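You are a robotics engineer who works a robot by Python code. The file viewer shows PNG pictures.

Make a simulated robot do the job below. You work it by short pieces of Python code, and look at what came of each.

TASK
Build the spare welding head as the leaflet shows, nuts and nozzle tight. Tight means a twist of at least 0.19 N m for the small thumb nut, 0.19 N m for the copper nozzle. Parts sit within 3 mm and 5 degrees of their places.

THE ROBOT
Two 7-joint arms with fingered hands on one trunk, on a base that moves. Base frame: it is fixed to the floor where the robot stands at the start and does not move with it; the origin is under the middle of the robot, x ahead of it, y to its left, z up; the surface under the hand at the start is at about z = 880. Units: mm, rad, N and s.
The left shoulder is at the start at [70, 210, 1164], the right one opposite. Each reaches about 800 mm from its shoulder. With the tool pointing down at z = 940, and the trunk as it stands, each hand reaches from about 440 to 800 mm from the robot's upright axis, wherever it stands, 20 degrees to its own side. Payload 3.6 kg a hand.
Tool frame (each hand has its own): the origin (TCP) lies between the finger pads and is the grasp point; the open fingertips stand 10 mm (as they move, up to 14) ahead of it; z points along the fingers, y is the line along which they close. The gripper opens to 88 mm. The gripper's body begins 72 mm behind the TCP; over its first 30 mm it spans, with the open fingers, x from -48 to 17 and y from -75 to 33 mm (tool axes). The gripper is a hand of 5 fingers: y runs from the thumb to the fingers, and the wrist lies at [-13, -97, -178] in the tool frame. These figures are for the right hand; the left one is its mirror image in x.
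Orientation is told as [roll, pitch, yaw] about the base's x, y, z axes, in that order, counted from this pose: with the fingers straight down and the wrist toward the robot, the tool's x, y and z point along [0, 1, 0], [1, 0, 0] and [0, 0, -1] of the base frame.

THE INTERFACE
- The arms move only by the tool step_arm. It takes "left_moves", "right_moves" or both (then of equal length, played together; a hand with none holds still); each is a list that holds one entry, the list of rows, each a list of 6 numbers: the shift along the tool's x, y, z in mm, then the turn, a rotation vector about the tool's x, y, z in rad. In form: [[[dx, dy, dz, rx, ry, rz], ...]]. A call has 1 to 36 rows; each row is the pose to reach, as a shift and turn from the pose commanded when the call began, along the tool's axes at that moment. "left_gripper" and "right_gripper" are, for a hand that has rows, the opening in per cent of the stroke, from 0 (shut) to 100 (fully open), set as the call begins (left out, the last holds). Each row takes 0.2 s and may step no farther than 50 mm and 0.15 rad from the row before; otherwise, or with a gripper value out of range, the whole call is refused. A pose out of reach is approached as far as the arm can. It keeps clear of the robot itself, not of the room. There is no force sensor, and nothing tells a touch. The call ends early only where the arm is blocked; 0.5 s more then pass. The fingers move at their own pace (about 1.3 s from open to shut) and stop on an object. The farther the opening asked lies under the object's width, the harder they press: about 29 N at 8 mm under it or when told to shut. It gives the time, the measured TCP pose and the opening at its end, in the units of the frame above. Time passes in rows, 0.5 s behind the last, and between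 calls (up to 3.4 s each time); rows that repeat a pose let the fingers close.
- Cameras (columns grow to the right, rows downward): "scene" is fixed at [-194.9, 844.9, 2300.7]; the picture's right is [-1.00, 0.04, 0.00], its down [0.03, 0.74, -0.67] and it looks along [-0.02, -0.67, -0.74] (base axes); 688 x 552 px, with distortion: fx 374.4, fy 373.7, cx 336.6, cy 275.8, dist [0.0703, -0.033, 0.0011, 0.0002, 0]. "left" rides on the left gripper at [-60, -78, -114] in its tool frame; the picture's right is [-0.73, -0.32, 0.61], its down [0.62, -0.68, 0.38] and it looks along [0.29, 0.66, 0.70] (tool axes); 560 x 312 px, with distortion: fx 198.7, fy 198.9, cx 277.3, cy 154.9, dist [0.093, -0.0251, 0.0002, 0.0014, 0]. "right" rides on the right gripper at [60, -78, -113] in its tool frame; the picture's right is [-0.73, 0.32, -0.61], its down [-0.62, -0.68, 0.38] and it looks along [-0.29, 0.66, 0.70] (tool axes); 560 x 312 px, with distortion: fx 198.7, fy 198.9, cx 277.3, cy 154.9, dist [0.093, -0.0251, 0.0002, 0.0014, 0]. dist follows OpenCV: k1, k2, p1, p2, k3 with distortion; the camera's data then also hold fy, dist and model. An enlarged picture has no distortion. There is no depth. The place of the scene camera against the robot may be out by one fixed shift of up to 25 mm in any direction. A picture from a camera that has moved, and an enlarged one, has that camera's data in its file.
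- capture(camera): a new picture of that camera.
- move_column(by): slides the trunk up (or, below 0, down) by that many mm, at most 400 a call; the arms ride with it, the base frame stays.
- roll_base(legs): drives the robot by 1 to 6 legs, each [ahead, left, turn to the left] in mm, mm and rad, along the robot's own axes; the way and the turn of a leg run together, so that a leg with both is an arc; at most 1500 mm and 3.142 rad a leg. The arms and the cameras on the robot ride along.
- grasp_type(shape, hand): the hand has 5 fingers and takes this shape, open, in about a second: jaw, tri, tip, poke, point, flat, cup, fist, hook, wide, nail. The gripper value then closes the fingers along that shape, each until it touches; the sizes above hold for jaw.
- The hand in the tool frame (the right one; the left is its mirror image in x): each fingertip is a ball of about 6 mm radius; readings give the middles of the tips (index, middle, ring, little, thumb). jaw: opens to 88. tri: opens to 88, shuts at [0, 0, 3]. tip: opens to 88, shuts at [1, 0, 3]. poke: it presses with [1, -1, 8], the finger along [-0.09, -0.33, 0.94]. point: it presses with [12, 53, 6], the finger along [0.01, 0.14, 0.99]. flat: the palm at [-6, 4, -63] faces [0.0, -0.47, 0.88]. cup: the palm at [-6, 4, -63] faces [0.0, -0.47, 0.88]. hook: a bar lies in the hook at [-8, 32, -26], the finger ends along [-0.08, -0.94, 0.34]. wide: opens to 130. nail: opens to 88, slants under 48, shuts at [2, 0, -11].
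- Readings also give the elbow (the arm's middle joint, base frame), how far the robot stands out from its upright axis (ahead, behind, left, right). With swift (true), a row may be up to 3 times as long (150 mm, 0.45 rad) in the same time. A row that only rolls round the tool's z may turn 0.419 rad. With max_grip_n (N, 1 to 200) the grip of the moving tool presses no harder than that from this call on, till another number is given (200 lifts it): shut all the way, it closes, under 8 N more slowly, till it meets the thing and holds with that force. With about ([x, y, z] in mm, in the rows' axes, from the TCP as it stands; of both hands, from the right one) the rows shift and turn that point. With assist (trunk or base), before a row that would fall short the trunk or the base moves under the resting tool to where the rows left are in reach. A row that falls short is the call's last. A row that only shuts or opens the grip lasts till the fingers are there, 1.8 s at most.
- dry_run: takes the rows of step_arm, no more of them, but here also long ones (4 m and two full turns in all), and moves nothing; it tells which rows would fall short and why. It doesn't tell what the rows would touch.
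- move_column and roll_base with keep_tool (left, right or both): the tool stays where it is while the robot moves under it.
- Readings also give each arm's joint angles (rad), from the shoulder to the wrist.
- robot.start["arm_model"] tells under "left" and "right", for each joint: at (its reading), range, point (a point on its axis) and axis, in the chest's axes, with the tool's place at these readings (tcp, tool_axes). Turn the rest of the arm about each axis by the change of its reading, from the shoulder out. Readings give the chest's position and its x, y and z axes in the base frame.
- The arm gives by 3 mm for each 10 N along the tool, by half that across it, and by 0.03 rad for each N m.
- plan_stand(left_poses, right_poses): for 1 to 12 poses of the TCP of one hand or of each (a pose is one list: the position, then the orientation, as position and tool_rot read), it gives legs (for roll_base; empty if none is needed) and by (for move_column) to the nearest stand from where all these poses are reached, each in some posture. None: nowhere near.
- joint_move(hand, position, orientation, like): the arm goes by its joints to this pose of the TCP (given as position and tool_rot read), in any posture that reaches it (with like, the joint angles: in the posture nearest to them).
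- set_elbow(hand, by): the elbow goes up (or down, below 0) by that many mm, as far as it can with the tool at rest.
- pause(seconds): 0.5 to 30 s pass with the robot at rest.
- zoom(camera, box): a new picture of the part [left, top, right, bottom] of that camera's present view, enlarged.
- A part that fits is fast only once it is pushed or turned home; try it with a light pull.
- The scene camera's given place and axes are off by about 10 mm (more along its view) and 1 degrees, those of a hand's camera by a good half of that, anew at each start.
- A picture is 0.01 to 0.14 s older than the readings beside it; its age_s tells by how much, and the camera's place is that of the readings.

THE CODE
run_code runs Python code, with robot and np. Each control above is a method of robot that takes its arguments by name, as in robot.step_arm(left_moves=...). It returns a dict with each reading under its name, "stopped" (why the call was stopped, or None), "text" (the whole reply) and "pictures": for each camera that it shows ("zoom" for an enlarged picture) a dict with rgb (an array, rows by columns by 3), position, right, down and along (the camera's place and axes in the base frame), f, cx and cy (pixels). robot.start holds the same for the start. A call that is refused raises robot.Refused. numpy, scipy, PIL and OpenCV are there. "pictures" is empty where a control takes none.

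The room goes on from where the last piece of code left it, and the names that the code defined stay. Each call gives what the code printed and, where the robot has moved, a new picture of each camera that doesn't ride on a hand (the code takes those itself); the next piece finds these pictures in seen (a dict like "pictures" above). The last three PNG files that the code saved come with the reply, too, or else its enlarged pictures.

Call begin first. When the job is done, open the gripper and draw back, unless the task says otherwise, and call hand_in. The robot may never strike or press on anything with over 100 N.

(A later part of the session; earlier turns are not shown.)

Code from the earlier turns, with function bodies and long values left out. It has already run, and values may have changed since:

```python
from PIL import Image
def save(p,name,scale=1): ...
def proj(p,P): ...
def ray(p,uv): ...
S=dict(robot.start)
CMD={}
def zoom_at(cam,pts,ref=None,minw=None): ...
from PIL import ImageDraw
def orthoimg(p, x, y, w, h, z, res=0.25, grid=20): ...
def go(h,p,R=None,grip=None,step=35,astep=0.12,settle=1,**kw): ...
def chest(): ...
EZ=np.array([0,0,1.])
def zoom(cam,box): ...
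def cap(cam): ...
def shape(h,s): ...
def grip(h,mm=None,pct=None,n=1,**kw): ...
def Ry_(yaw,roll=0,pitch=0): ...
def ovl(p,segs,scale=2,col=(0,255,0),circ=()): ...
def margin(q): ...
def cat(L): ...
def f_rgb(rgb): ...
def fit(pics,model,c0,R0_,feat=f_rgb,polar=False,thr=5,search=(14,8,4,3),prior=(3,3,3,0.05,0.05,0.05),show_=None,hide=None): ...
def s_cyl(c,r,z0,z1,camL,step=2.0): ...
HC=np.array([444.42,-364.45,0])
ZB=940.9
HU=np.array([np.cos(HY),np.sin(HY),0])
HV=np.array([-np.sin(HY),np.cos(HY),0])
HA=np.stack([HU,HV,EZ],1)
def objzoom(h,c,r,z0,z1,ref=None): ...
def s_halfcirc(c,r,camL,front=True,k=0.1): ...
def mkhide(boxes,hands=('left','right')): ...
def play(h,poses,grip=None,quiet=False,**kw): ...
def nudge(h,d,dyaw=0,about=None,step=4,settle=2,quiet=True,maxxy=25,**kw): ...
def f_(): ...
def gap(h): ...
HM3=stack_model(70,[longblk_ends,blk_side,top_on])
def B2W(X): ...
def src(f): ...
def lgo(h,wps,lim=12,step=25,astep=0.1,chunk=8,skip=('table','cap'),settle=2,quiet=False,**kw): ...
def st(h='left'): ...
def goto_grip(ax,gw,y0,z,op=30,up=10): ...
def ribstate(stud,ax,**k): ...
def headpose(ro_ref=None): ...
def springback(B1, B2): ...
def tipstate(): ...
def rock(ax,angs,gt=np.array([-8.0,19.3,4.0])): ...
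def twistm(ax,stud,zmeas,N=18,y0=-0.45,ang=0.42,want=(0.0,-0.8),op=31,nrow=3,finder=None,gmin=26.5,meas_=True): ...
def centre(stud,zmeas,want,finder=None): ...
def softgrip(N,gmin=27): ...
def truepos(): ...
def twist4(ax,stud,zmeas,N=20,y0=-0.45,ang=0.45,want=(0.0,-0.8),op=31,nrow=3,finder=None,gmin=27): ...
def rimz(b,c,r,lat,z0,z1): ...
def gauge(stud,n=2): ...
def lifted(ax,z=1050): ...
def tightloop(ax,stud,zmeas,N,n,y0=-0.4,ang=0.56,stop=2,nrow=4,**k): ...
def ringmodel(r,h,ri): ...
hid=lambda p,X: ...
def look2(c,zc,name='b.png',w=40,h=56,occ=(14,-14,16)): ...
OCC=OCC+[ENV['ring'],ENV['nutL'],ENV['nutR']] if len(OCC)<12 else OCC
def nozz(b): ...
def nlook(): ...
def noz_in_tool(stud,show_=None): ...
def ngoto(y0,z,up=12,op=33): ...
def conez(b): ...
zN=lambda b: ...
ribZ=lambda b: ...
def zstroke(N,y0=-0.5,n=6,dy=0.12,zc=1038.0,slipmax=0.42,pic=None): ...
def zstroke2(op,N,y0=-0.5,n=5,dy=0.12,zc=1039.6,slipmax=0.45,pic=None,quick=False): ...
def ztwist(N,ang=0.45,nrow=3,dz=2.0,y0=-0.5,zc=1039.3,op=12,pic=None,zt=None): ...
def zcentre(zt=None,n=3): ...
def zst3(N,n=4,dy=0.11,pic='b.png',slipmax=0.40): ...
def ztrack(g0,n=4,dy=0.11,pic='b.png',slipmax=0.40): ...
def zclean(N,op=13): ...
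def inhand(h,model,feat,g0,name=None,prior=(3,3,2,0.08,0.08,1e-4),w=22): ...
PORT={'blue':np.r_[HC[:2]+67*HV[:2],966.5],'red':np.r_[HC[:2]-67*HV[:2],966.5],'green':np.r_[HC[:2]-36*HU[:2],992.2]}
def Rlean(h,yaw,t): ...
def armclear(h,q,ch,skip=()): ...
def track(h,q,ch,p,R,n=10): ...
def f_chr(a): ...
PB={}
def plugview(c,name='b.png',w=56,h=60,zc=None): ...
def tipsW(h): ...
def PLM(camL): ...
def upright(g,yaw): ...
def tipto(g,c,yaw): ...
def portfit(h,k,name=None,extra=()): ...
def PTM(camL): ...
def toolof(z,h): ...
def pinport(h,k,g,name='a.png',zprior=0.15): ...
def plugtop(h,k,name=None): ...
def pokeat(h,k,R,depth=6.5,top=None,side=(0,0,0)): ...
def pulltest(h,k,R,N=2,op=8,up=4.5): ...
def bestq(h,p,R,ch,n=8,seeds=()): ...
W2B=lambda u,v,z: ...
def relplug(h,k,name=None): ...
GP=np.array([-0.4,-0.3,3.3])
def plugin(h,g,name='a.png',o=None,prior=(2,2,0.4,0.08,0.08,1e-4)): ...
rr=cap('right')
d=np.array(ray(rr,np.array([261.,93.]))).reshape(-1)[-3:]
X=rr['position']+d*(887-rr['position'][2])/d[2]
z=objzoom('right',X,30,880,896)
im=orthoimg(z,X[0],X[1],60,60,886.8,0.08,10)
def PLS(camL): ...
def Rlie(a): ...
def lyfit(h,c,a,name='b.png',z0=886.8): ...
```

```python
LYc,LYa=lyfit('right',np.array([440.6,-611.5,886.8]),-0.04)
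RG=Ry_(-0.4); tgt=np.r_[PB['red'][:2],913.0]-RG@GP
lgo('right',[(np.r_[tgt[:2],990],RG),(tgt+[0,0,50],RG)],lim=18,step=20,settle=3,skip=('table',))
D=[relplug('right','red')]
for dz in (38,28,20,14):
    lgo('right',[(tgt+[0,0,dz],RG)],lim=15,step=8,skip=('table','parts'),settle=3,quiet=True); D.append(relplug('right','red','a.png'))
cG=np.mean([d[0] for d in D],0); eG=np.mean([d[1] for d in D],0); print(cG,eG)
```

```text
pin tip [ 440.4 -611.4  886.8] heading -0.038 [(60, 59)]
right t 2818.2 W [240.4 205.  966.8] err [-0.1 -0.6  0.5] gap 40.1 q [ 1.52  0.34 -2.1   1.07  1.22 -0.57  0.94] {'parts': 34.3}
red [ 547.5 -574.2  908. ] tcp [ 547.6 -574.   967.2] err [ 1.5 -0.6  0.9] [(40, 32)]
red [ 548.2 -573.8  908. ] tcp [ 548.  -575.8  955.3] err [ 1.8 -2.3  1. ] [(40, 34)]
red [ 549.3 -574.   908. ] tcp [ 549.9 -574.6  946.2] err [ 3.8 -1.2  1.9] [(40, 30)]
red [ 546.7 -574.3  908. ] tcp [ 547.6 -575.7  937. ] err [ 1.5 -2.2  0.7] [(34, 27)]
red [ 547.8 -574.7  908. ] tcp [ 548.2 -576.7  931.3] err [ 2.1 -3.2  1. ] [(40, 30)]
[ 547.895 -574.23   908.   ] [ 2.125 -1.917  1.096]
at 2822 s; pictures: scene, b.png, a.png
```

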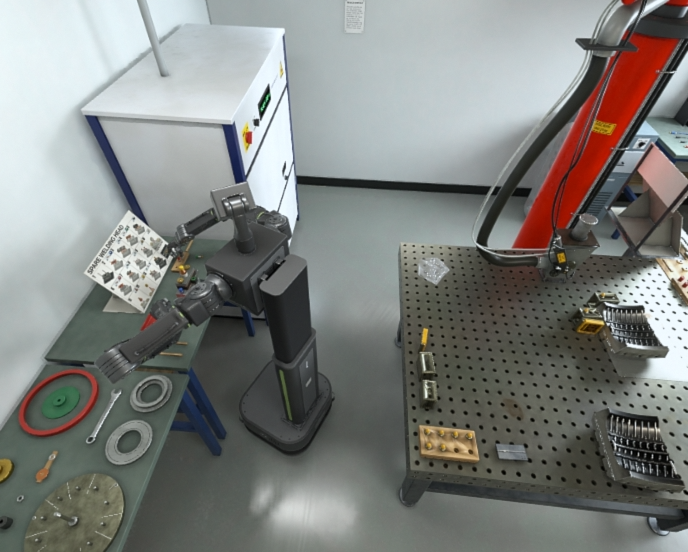

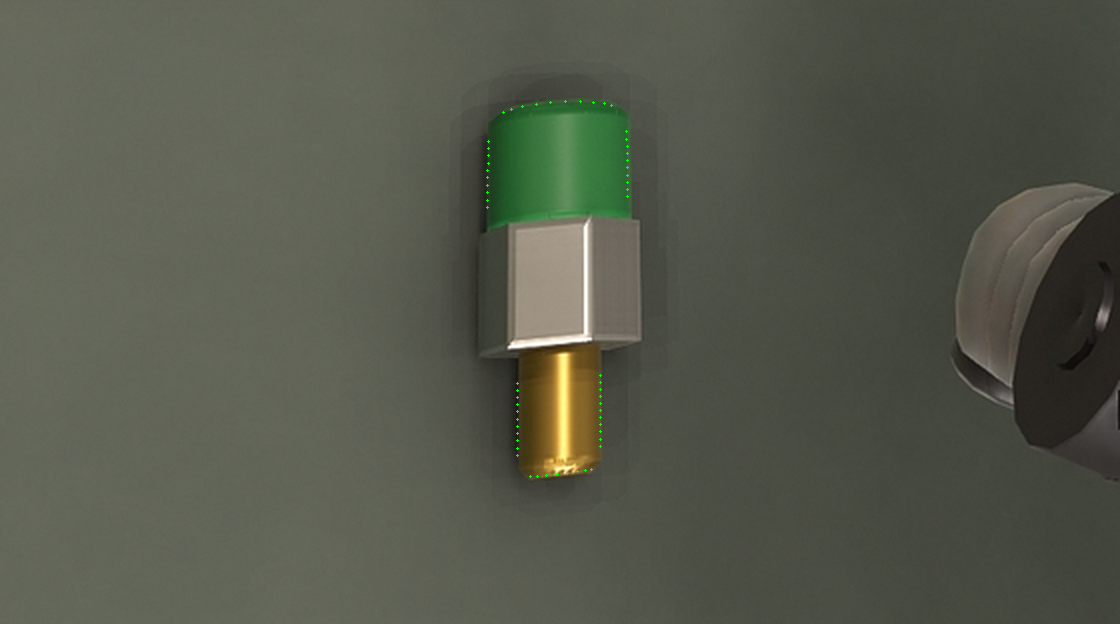

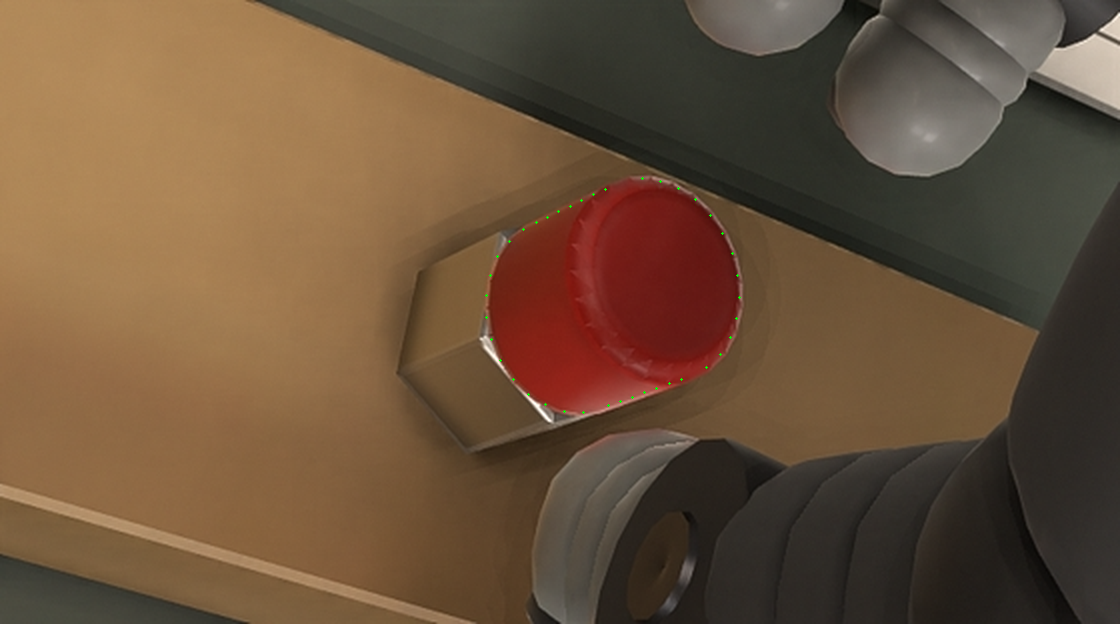

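```python
GP=np.array([0.0,-0.3,3.3]); tgt=np.r_[cG[:2],912.8]-RG@GP
go('right',tgt-eG+[0,0,9],RG,step=3,settle=1,quiet=True); go('right',tgt-eG,RG,step=3,settle=2,quiet=True)
relplug('right','red')
grip('right',pct=0,n=4,max_grip_n=5); st('right')
nudge('right',[0,0,9],step=3,settle=1)
g=(np.array([0,0,32.2]),np.diag([1.,-1,-1])); ims=[]
def wait(h,n): play(h,[CMD[h]]*n,quiet=True)
for i in range(6):
    g=plugin('right',g,'t.png'); ims.append(np.array(Image.open('t.png').resize((560,312)))); print('   t',S['t'],np.array(S['right_fingertips'])[[0,1,4]].tolist())
    if gap('right')<17 or abs(g[0][0]+30*g[1][0,2])>3: break
    wait('right',10)
while len(ims)%2: ims.append(ims[-1]*0)
Image.fromarray(np.vstack([np.hstack(ims[i:i+2]) for i in range(0,len(ims),2)])).save('a.png')
import os; os.remove('t.png')
```

```text
red [ 548.5 -574.9  908. ] tcp [ 547.7 -576.6  915.5] err [ 1.7 -4.1  0.5] [(37, 30)]
right opening 5.0 [[9.3, 8.1, 5.1], [-7.2, 8.0, 2.6], [-0.2, -12.2, 3.1]]
t 2827.5 tcp [ 544.4 -574.7  916.4] cmd [ 546.  -572.4  915. ] yaw -0.404 cmd -0.400 gap 20.2 q [ 1.4   0.29 -2.09  0.93  1.19 -0.5   0.92]
tip in tool [-0.2  0.  32.2] axis [ 0.034 -0.054 -0.998] world [ 546.9 -574.8  892.8] [-0.037  0.051  0.998] [(29, 21)] gap 19.2
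   t 2828.6 [[7.5, 7.8, 3.7], [-8.1, 7.1, 2.1], [-1.0, -11.8, 2.9]]
tip in tool [-0.3 -0.1 32.2] axis [ 0.038 -0.042 -0.998] world [ 546.9 -574.9  892.7] [-0.024  0.05   0.998] [(30, 23)] gap 19.2
   t 2830.7 [[7.5, 7.8, 3.7], [-8.3, 7.0, 3.2], [-0.9, -11.8, 1.4]]
tip in tool [-0.2 -0.1 32.2] axis [ 0.037 -0.042 -0.998] world [ 546.9 -574.8  892.7] [-0.025  0.049  0.998] [(29, 22)] gap 19.2
   t 2832.8 [[7.5, 7.8, 3.7], [-8.3, 7.0, 3.2], [-0.9, -11.8, 1.4]]
tip in tool [-0.2 -0.1 32.1] axis [ 0.036 -0.044 -0.998] world [ 546.9 -574.8  892.7] [-0.026  0.049  0.998] [(29, 23)] gap 19.2
   t 2834.9 [[7.5, 7.8, 3.7], [-8.3, 7.0, 3.2], [-0.9, -11.8, 1.4]]
tip in tool [-0.2 -0.1 32.1] axis [ 0.035 -0.048 -0.998] world [ 546.9 -574.8  892.8] [-0.031  0.05   0.998] [(29, 22)] gap 19.2
   t 2837.0 [[7.5, 7.8, 3.7], [-8.3, 7.0, 3.2], [-0.9, -11.8, 1.4]]
tip in tool [-0.2 -0.1 32.1] axis [ 0.035 -0.048 -0.998] world [ 546.9 -574.8  892.8] [-0.031  0.05   0.998] [(29, 23)] gap 19.2
   t 2839.1 [[7.5, 7.8, 3.7], [-8.3, 7.0, 3.2], [-0.9, -11.8, 1.4]]
at 2841 s; pictures: scene, a.png
```

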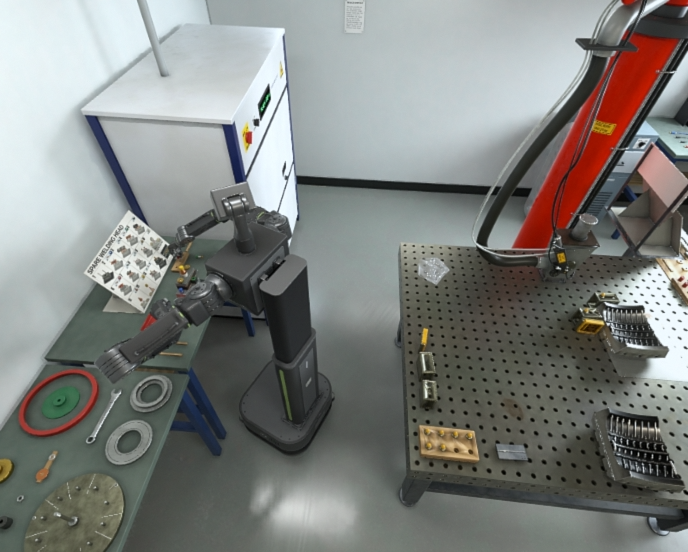

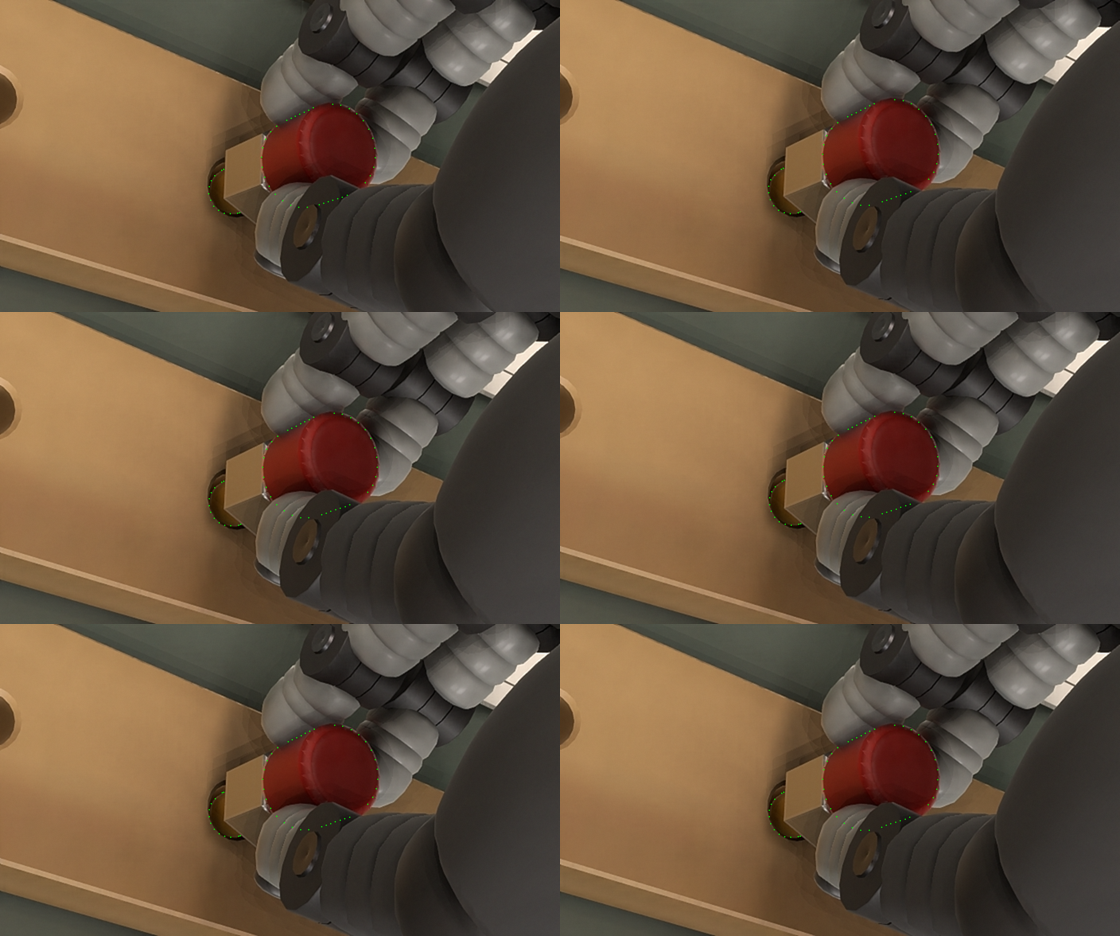

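```python
gP=g
def leg(h,wps,g,step=10,lim=14,skip=('table','parts'),name='a.png',tol=2.2):
    lgo(h,wps,lim=lim,step=step,astep=0.06,chunk=18,skip=skip,settle=1,quiet=True); g2=plugin(h,g,name)
    F=np.array(S[h+'_fingertips'])[[0,1,4]]; top=g2[0]+30*g2[1][:,2]; print('   t',S['t'],'top',top.round(1),F.tolist())
    assert gap(h)>17 and abs(top[0])<tol,'drift'
    return g2
nudge('right',[0,0,12],step=4,settle=0)
gP=leg('right',[(CMD['right'][0]+[-30,10,4],RG)],gP)
gP=leg('right',[(np.array([500,-545,965.]),RG)],gP,name='b.png')
```

```text
tip in tool [-0.  -1.4 32.2] axis [ 0.03  -0.003 -1.   ] world [ 515.5 -563.8  910.2] [0.007 0.028 1.   ] [(26, 25)] gap 19.2
   t 2843.5 top [ 0.9 -1.5  2.2] [[7.5, 7.8, 3.7], [-8.3, 7.0, 3.2], [-0.9, -11.8, 1.4]]
tip in tool [-0.1 -1.4 32.1] axis [ 0.031 -0.009 -0.999] world [ 499.  -547.1  934.5] [0.004 0.031 1.   ] [(24, 22)] gap 19.2
   t 2845.0 top [ 0.8 -1.7  2.1] [[7.5, 7.8, 3.7], [-8.3, 7.0, 3.2], [-0.9, -11.8, 1.4]]
at 2845 s; pictures: scene, a.png, b.png
```

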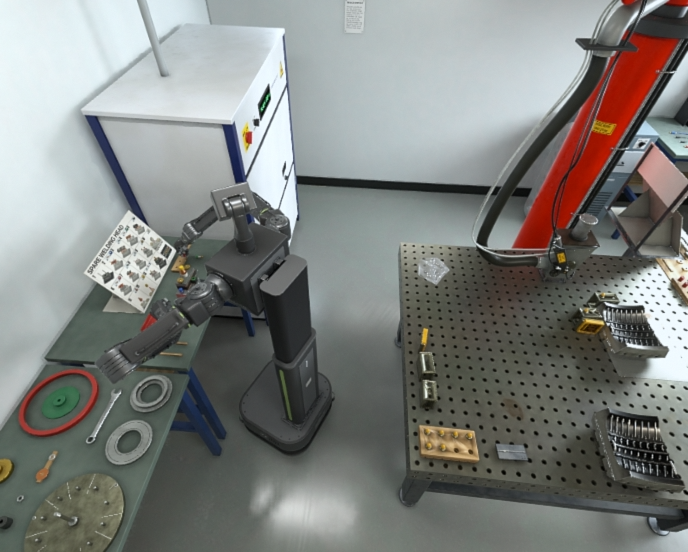

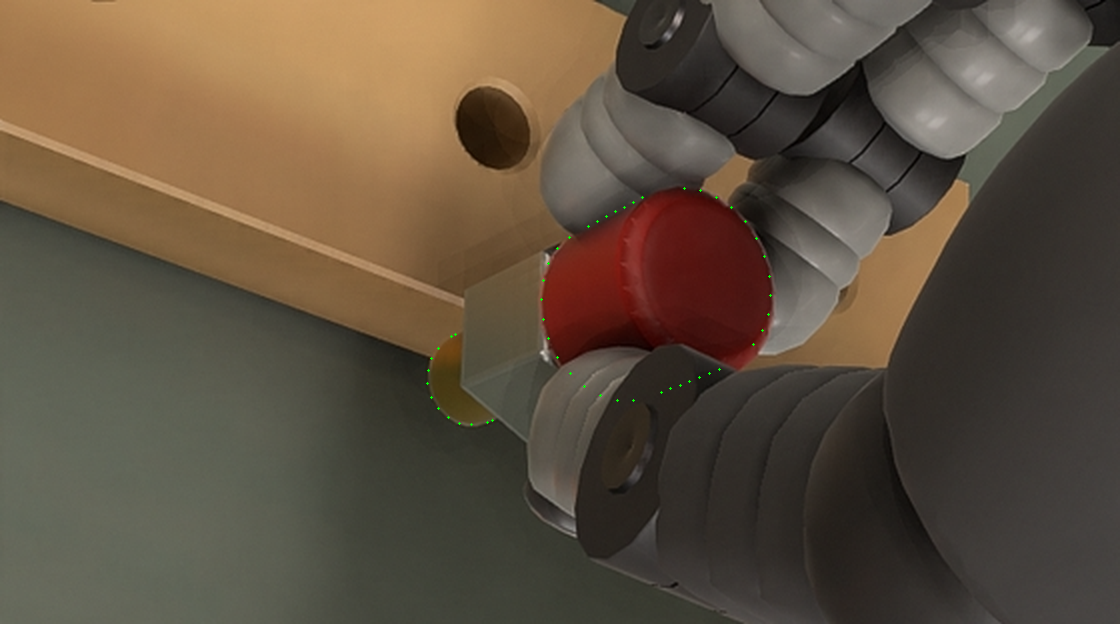

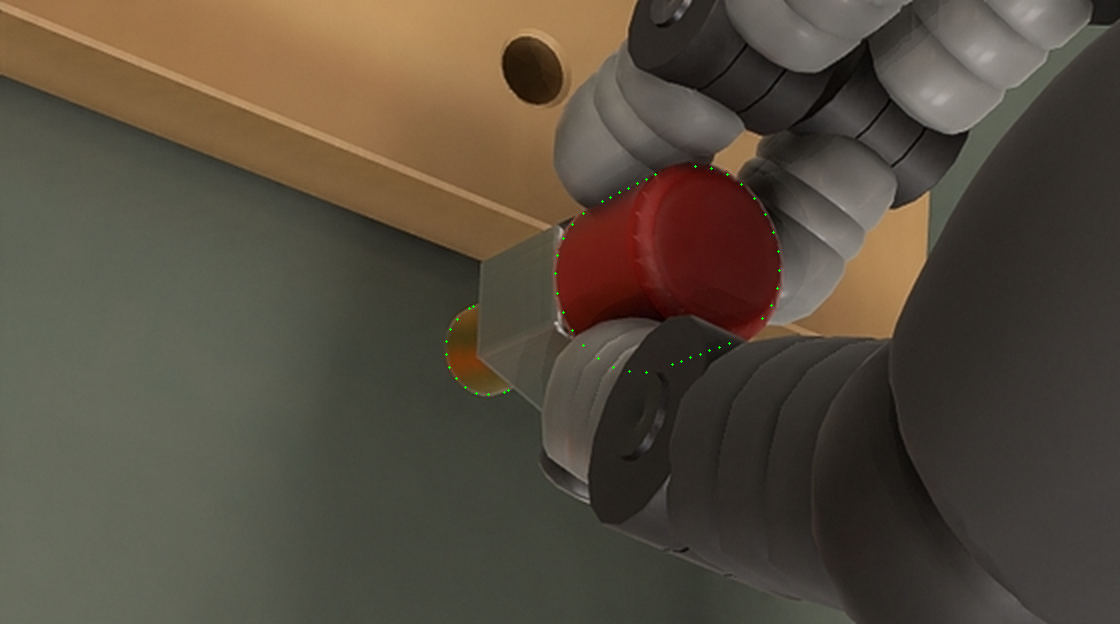

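```python
YR=-0.42
gP=leg('right',[tipto(gP,[480,-510,985],YR)],gP)
gP=leg('right',[tipto(gP,PORT['red']-14*HV+[0,0,22],YR)],gP,lim=8)
st('right'); gP,d1,d2=pinport('right','red',gP,'b.png')
```

```text
tip in tool [-0.1 -1.4 32. ] axis [ 0.037 -0.006 -0.999] world [ 480.7 -510.6  985.6] [0.009 0.004 1.   ] [(31, 28)] gap 19.2
   t 2847.6 top [ 1.  -1.6  2. ] [[7.5, 7.8, 3.7], [-8.3, 7.0, 3.2], [-0.9, -11.8, 1.4]]
tip in tool [-0.2 -1.5 32. ] axis [ 0.038 -0.004 -0.999] world [ 433.4 -447.7  988.7] [0.002 0.001 1.   ] [(29, 25)] gap 19.2
   t 2849.9 top [ 1.  -1.6  2. ] [[7.5, 7.8, 3.7], [-8.3, 7.0, 3.2], [-0.9, -11.8, 1.4]]
t 2849.9 tcp [ 434.3 -448.  1020.4] cmd [ 434.8 -446.4 1020.5] yaw -0.420 cmd -0.420 gap 19.2 q [ 1.68  0.58 -2.06  1.94  0.78 -0.98  1.6 ]
tip tool [-0.2 -1.5 32. ] axis tool [ 0.039 -0.001 -0.999] axis W [0.005 0.001 1.   ] [(29, 25)] | port [-0.42 -0.34  0.  ] [(36, 36)] | head shift [ 0.42 -1.16 -0.39] [(795, 579)]
  tip-port (own) [ -1.92 -16.5   22.25]  tip-port (head fit) [ -1.92 -17.99  21.86] gap 19.2 [[7.5, 7.8, 3.7], [-8.3, 7.0, 3.2], [-0.9, -11.8, 1.4]]
at 2850 s; pictures: scene, a.png, b.png
```

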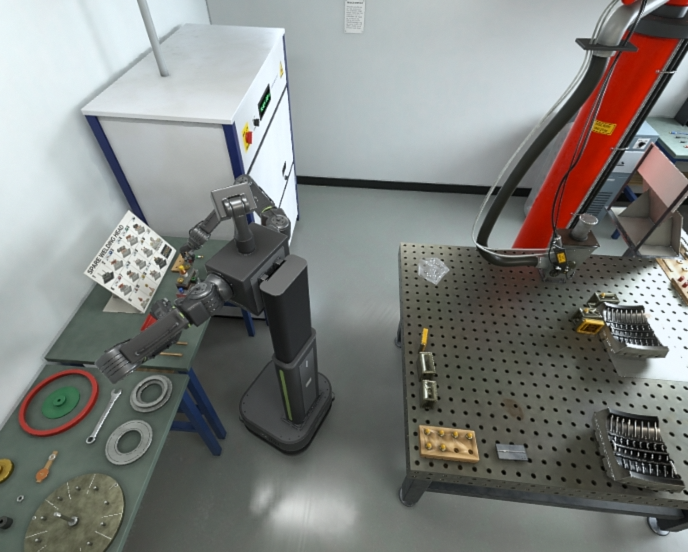

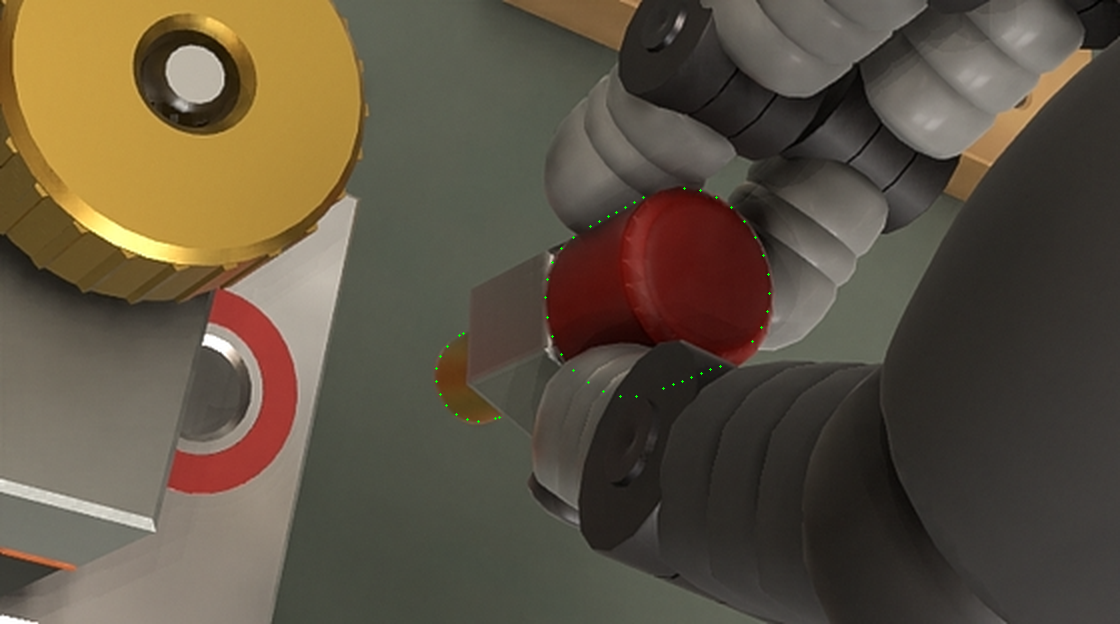

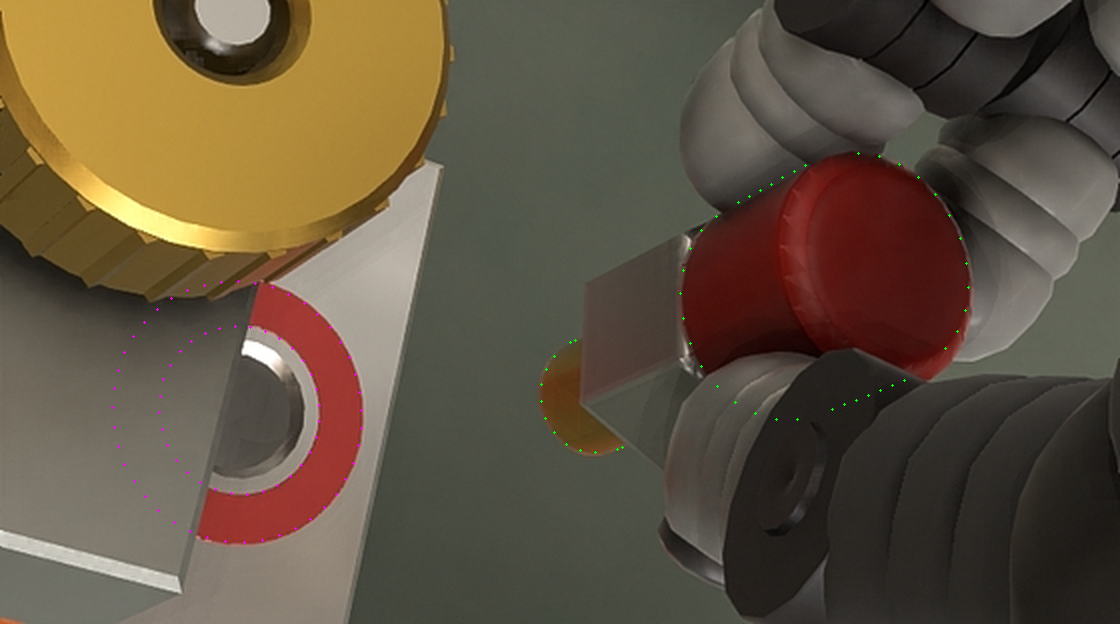

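```python
nudge('right',[0.9,6.5,-15.5],step=5,settle=2); st('right'); gP,d1,d2=pinport('right','red',gP,'a.png')
nudge('right',[0.4,3.0,0],step=3,settle=2); st('right'); gP,d1b,d2b=pinport('right','red',gP,'b.png')
```

```text
t 2851.2 tcp [ 434.  -440.3 1007.6] cmd [ 435.7 -439.9 1005. ] yaw -0.420 cmd -0.420 gap 19.2 q [ 1.64  0.55 -2.06  1.92  0.74 -0.99  1.62]
tip tool [-0.  -1.7 32. ] axis tool [ 0.032  0.003 -0.999] axis W [ 0.007 -0.009  1.   ] [(24, 18)] | port [ 0.96  1.03 -0.  ] [(5, 5)] | head shift [-1.11 -2.22  0.38] [(784, 577)]
  tip-port (own) [-1.25 -8.73  6.61]  tip-port (head fit) [-1.41 -9.92  6.99] gap 19.2 [[7.5, 7.8, 3.7], [-8.3, 7.0, 3.2], [-0.9, -11.8, 1.4]]
t 2852.1 tcp [ 435.7 -437.9 1005. ] cmd [ 436.1 -436.9 1005. ] yaw -0.420 cmd -0.420 gap 19.1 q [ 1.64  0.55 -2.06  1.92  0.73 -1.    1.63]
tip tool [ 0.1 -0.7 32. ] axis tool [ 0.021 -0.043 -0.999] axis W [-0.039 -0.     0.999] [(24, 19)] | port [-0.12  0.34 -0.  ] [(4, 4)] | head shift [-0.17 -1.67  0.08] [(789, 569)]
  tip-port (own) [ 0.18 -6.62  6.06]  tip-port (head fit) [-0.12 -7.95  6.14] gap 19.1 [[7.6, 7.3, 4.6], [-8.3, 7.0, 3.2], [-1.6, -11.9, 3.2]]
at 2852 s; pictures: scene, a.png, b.png
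```

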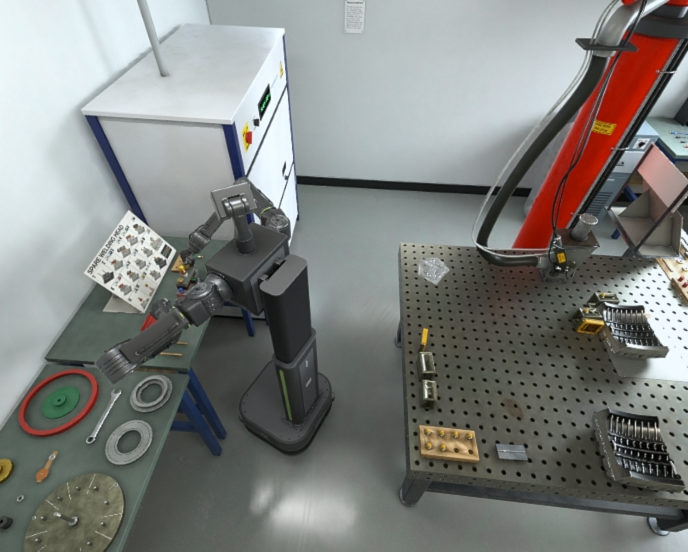

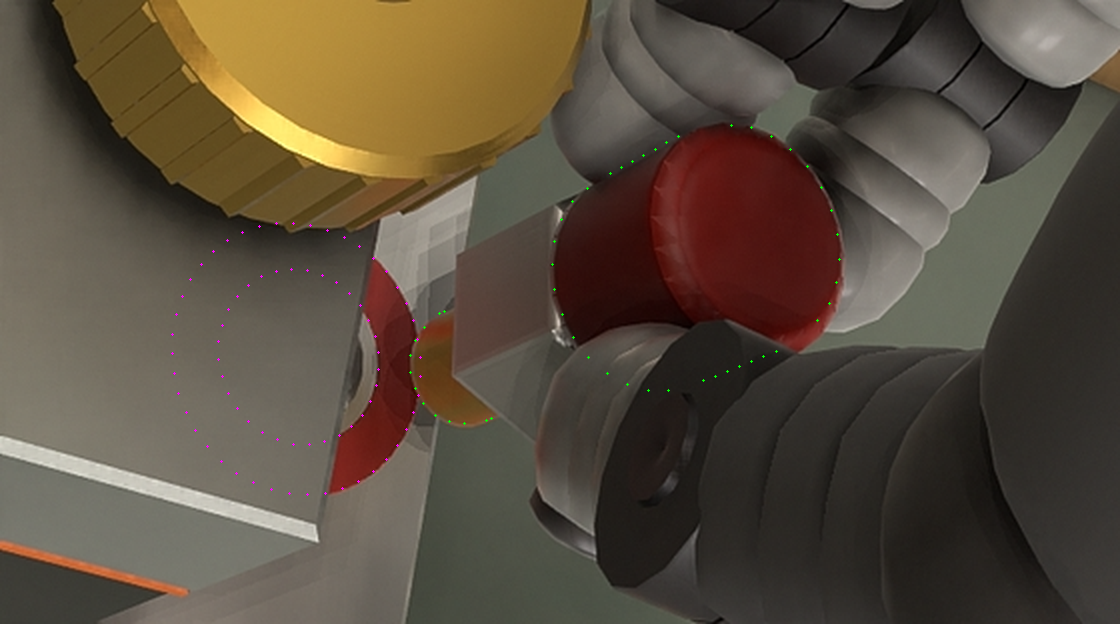

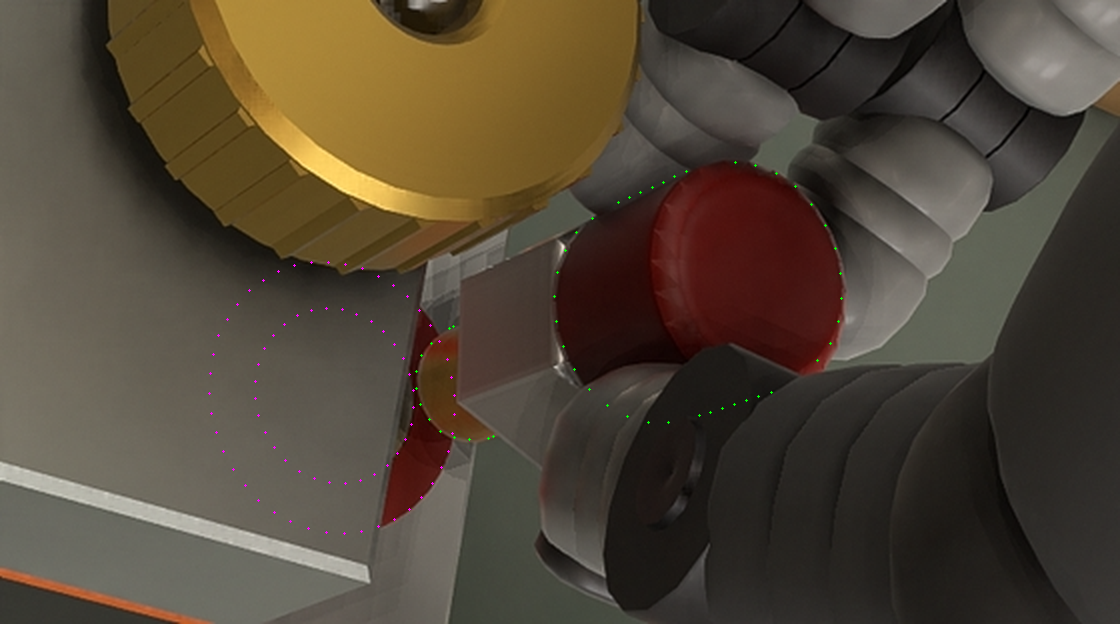

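```python
OFR=np.array([0.15,1.33,0])
nudge('right',[-0.2,6.6,-3.5],step=3.5,settle=2); st('right'); gP,d1,d2=pinport('right','red',gP,'a.png'); print('tip-port',(d2+OFR).round(2))
```

```text
t 2853.4 tcp [ 435.7 -431.5 1000.9] cmd [ 435.9 -430.3 1001.5] yaw -0.420 cmd -0.420 gap 19.1 q [ 1.62  0.53 -2.06  1.92  0.72 -1.01  1.65]
Traceback (most recent call last):
  File "code433", line 2, in <module>
    nudge('right',[-0.2,6.6,-3.5],step=3.5,settle=2); st('right'); gP,d1,d2=pinport('right','red',gP,'a.png'); print('tip-port',(d2+OFR).round(2))
                                                                            ~~~~~~~^^^^^^^^^^^^^^^^^^^^^^^^^^
  File "code405", line 13, in pinport
    cp,_,i2=fit([z],PTM,PORT[k],np.eye(3),f_rgb,False,5,search=(24,12,6,4,3),prior=(4,4,0.01,1e-4,1e-4,1e-4),hide=mkhide(HB+pb,(h,)))
            ~~~^^^^^^^^^^^^^^^^^^^^^^^^^^^^^^^^^^^^^^^^^^^^^^^^^^^^^^^^^^^^^^^^^^^^^^^^^^^^^^^^^^^^^^^^^^^^^^^^^^^^^^^^^^^^^^^^^^^^^^
  File "code56", line 42, in fit
    x=least_squares(res,x,x_scale=[1,1,1,.02,.02,.02]).x
      ~~~~~~~~~~~~~^^^^^^^^^^^^^^^^^^^^^^^^^^^^^^^^^^^
  File "code56", line 39, in res
    c,R=pose(x); r=np.concatenate([((proj(p,c+X@R.T)-e)*n).sum(1) for p,X,e,n in D if len(X)])
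                   ~~~~~~~~~~~~~~^^^^^^^^^^^^^^^^^^^^^^^^^^^^^^^^^^^^^^^^^^^^^^^^^^^^^^^^^^^^^
ValueError: need at least one array to concatenate
at 2853 s; pictures: scene, 4987_zoom.png, 4988_zoom.png
```

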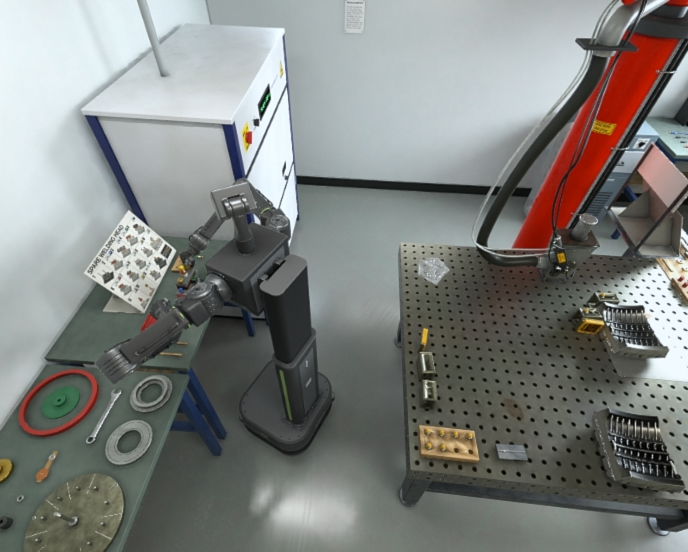

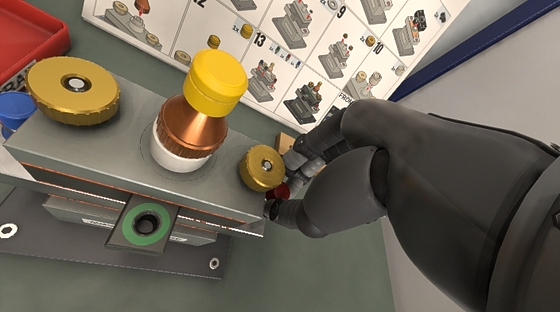

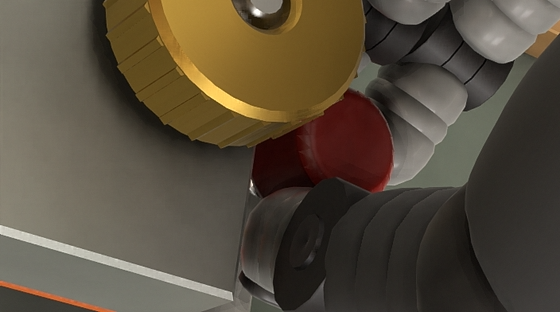

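```python
def blindtip(h,k,g,off,name='a.png'):
    ref=cap(h); B=zoom_at(h,[HC+HU*a+HV*b+EZ*c_ for a in(-46,26) for b in(-80,80) for c_ in(950,1030)],ref); p,R=toolof(B,h); c=p+R@g[0]; Rc=R@g[1]
    pb=[(c,Rc,np.array([-4.5,-4.5,0]),np.array([4.5,4.5,12])),(c,Rc,np.array([-8,-8,12]),np.array([8,8,36]))]
    ch_,_,i3=fit([B],HM3,HC+[0,0,ZB],HA,search=(10,6,3,2),prior=(2,2,2,1e-4,1e-4,1e-4),hide=mkhide(OCC+pb,(h,))); dh=HC+[0,0,ZB]-ch_
    z=zoom_at(h,[c+Rc@np.array([a,b,zz]) for a in(-14,14) for b in(-14,14) for zz in(0,38)],ref); p2,R2=toolof(z,h); c2=p2+R2@g[0]
    im=ovl(z,[],2); d=ImageDraw.Draw(im); XX,_=PLM((R2@g[1]).T@(z['position']-c2))
    for u,v in (proj(z,c2+XX@(R2@g[1]).T)+0.5)*2-0.5: d.ellipse([u-1,v-1,u+1,v+1],fill=(0,255,0))
    im.save(name); r=c+dh-PORT[k]+off; print('tip-port',r.round(2),i3,'gap',gap(h),np.array(S[h+'_fingertips'])[[0,1,4]].tolist()); return r
r=blindtip('right','red',gP,OFR)
```

```text
tip-port [0.09 0.14 3.65] [(824, 585)] gap 19.1 [[7.6, 7.3, 4.6], [-8.3, 7.0, 3.2], [-1.6, -11.9, 3.2]]
at 2853 s; pictures: a.png
```

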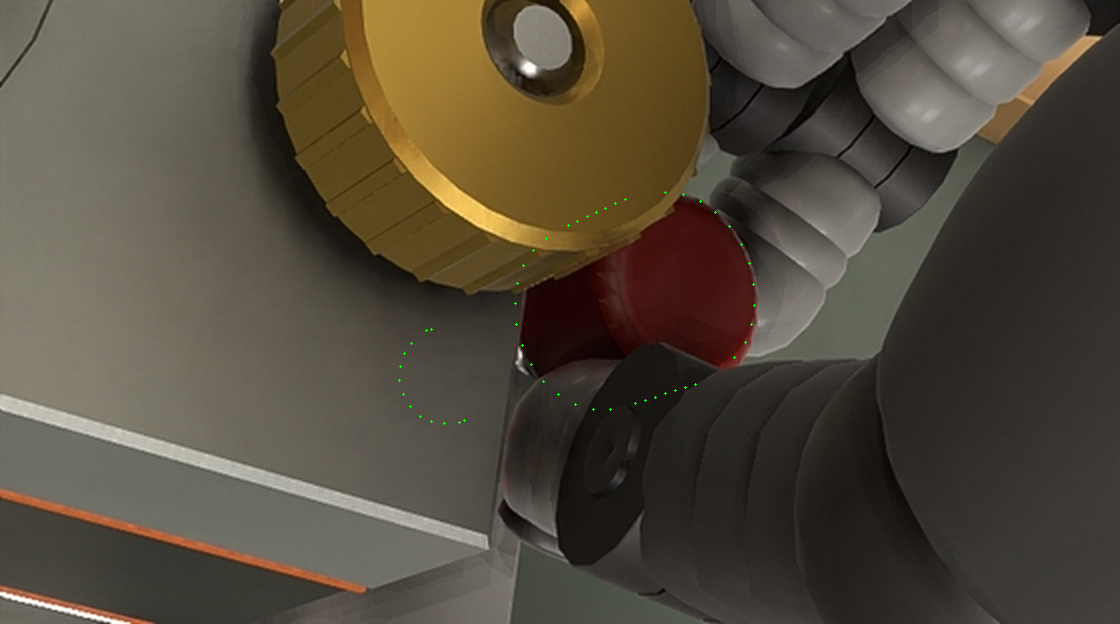

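```python
nudge('right',[-0.1,-0.1,-2.6],step=1.5,settle=2); r=blindtip('right','red',gP,OFR,'a.png')
if np.linalg.norm(r[:2])<1.2:
    nudge('right',[-r[0],-r[1],-4.5],step=1.2,settle=2); st('right'); r=blindtip('right','red',gP,OFR,'b.png')
```

```text
tip-port [ 0.86 -0.53  1.42] [(781, 567)] gap 19.1 [[7.6, 7.3, 4.6], [-8.3, 7.0, 3.2], [-1.6, -11.9, 3.2]]
t 2855.9 tcp [ 435.5 -430.   997.7] cmd [ 435.  -429.8  994.4] yaw -0.419 cmd -0.420 gap 10.9 q [ 1.61  0.53 -2.06  1.92  0.71 -1.    1.65]
tip-port [0.49 1.43 0.12] [(776, 554)] gap 10.9 [[7.0, 2.7, 3.2], [-8.3, 7.0, 3.2], [0.2, -6.1, 0.5]]
at 2856 s; pictures: scene, a.png, b.png
```

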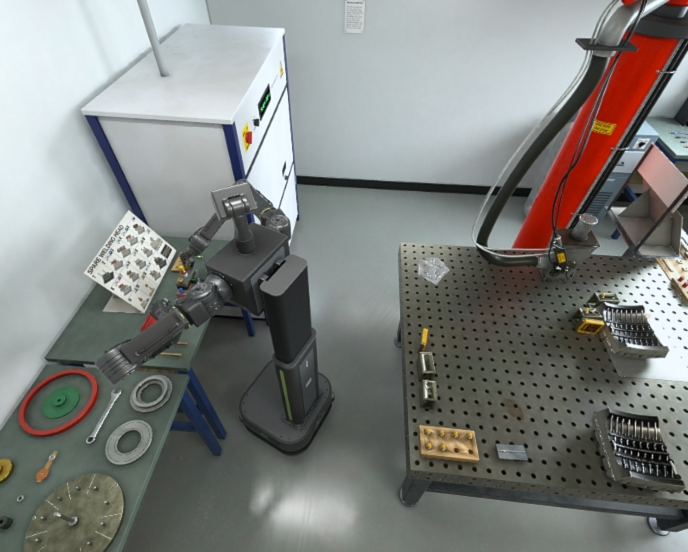

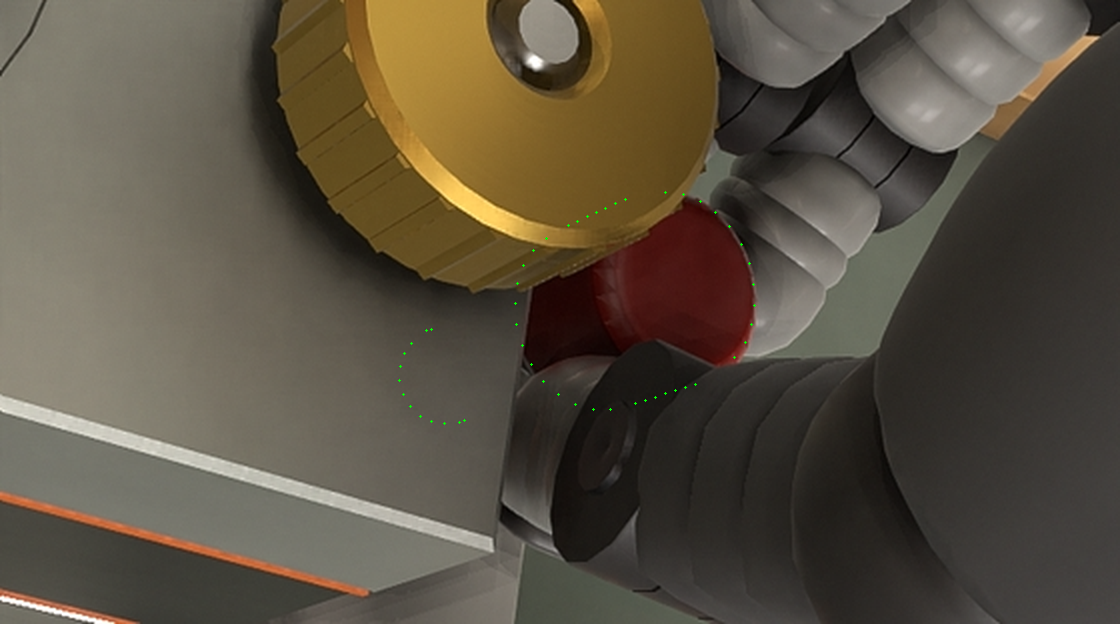

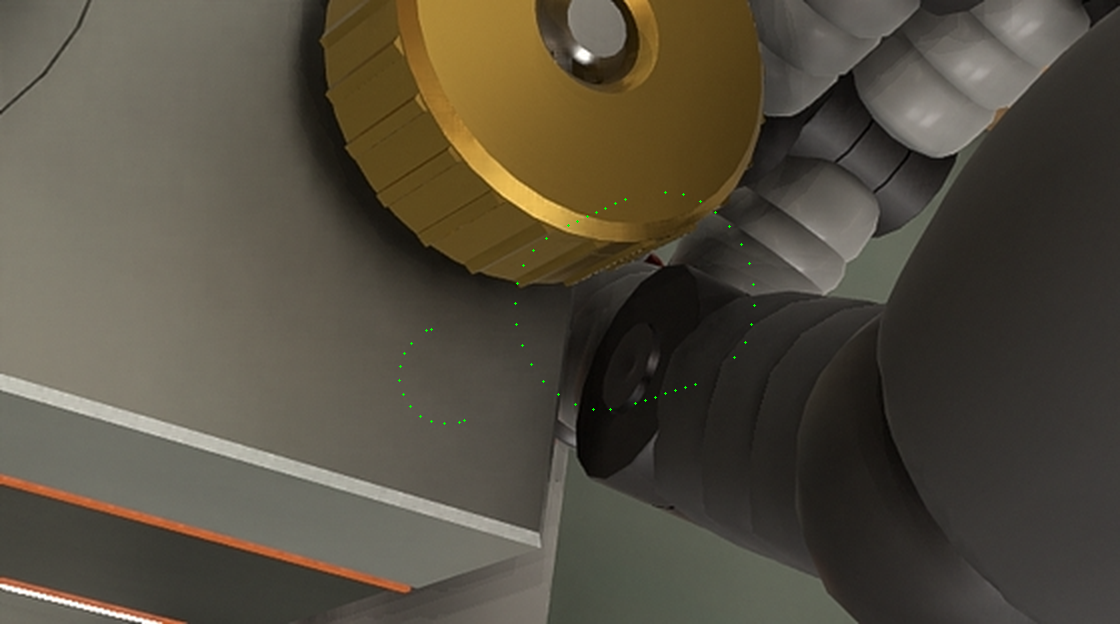

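```python
grip('right',20,n=3,max_grip_n=200); nudge('right',[0,-1.5,12],step=3); nudge('right',[-4,-30,30],step=8,maxxy=40); st('right')
z=objzoom('right',PORT['red'],16,960,996); save(z,'a.png',2)
PORT0={k:v.copy() for k,v in PORT.items()}; PORT['red']=PORT0['red']-OFR
z=plugtop('right','red','b.png')
```

```text
right opening 21.2 [[6.9, 16.4, 3.0], [-7.9, 15.8, 2.7], [0.4, -16.7, 2.9]]
t 2860.5 tcp [ 430.5 -461.1 1037.9] cmd [ 431.  -461.3 1036.4] yaw -0.419 cmd -0.420 gap 32.8 q [ 1.72  0.62 -2.05  1.96  0.83 -0.98  1.54]
red gap under hex 0.28 [-0.1  0.2] [(37, 23)] [-0.7 -2.5 -0.1]
at 2861 s; pictures: scene, a.png, b.png
```

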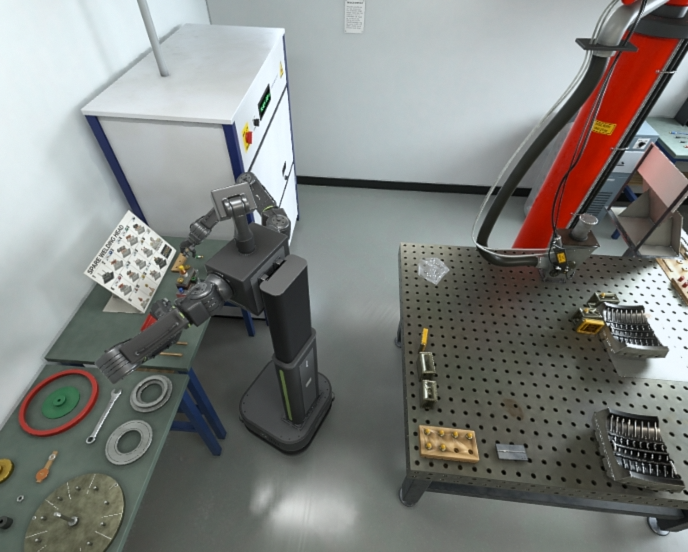

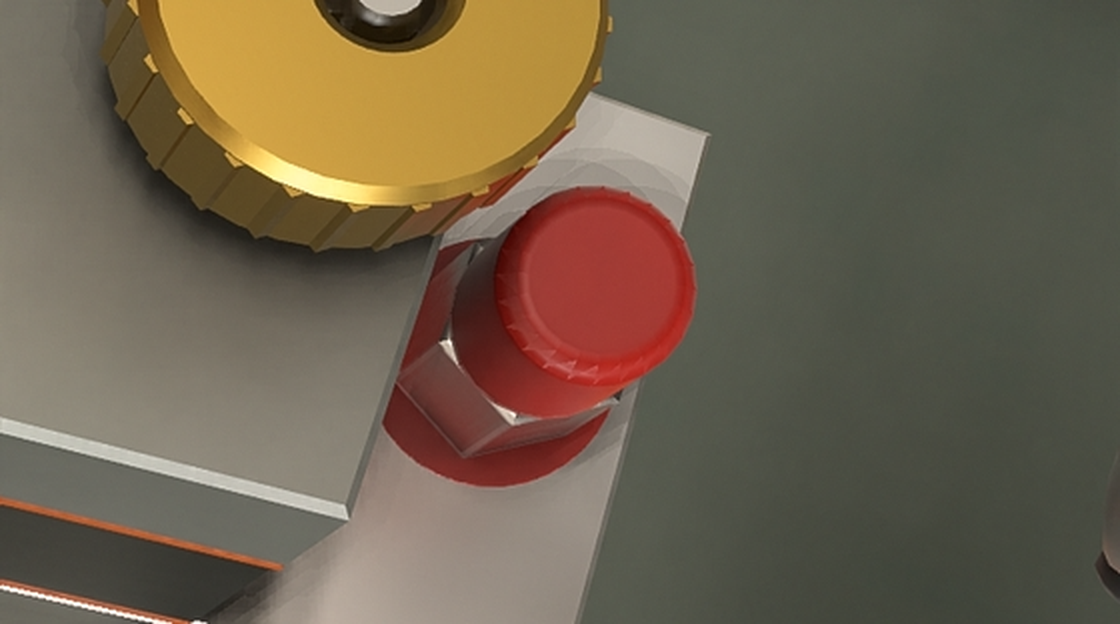

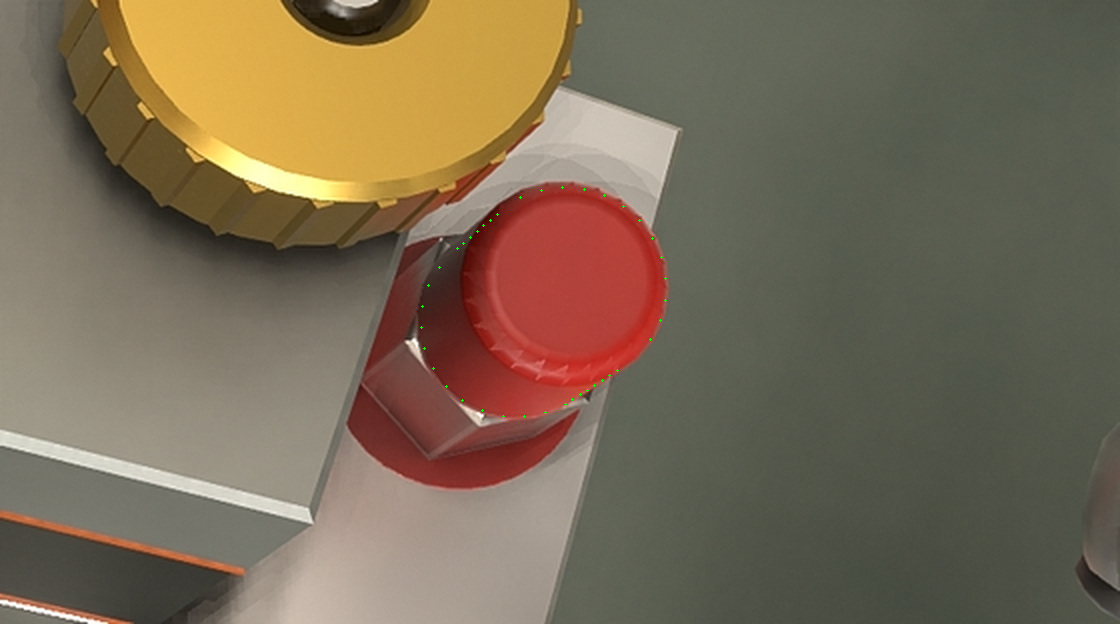

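```python
nudge('right',[0,0,50],step=12); shape('right','poke'); grip('right',pct=0,n=5,max_grip_n=200)
RP=Rlean('right',-0.1,0.2); q,ep,er=track('right',np.array(S['right_joint angles']),chest(),PORT['red']+[0,0,33],RP); print(q.round(2),ep,er,margin(q))
pp,e=pokeat('right','red',RP,side=(0.6,1.8,0))
z=plugtop('right','red','a.png'); print(tipsW('right')[0]-PORT['red'])
```

```text
right poke None 0.0 [[1.3, 4.1, 4.0], [-7.1, -3.0, -38.5], [-20.4, -6.1, -44.6], [-31.9, -6.5, -47.1], [8.5, 1.4, -31.3]]
right opening 0.0 [[1.9, 0.8, 2.6], [-6.5, -3.4, -38.4], [5.9, -1.8, -34.4]]
[ 1.58  0.67 -2.04  1.85  0.89 -0.59  1.2 ] 0.0064213439178918835 1.6773389229522917e-05 0.525580282798201
bias [0.2 0.2 0.6]
red gap under hex 0.04 [0.1 0.2] [(24, 15)] [-0.1 -0.7 -1.4]
[ 0.235  0.682 32.225]
at 2871 s; pictures: scene, a.png
```

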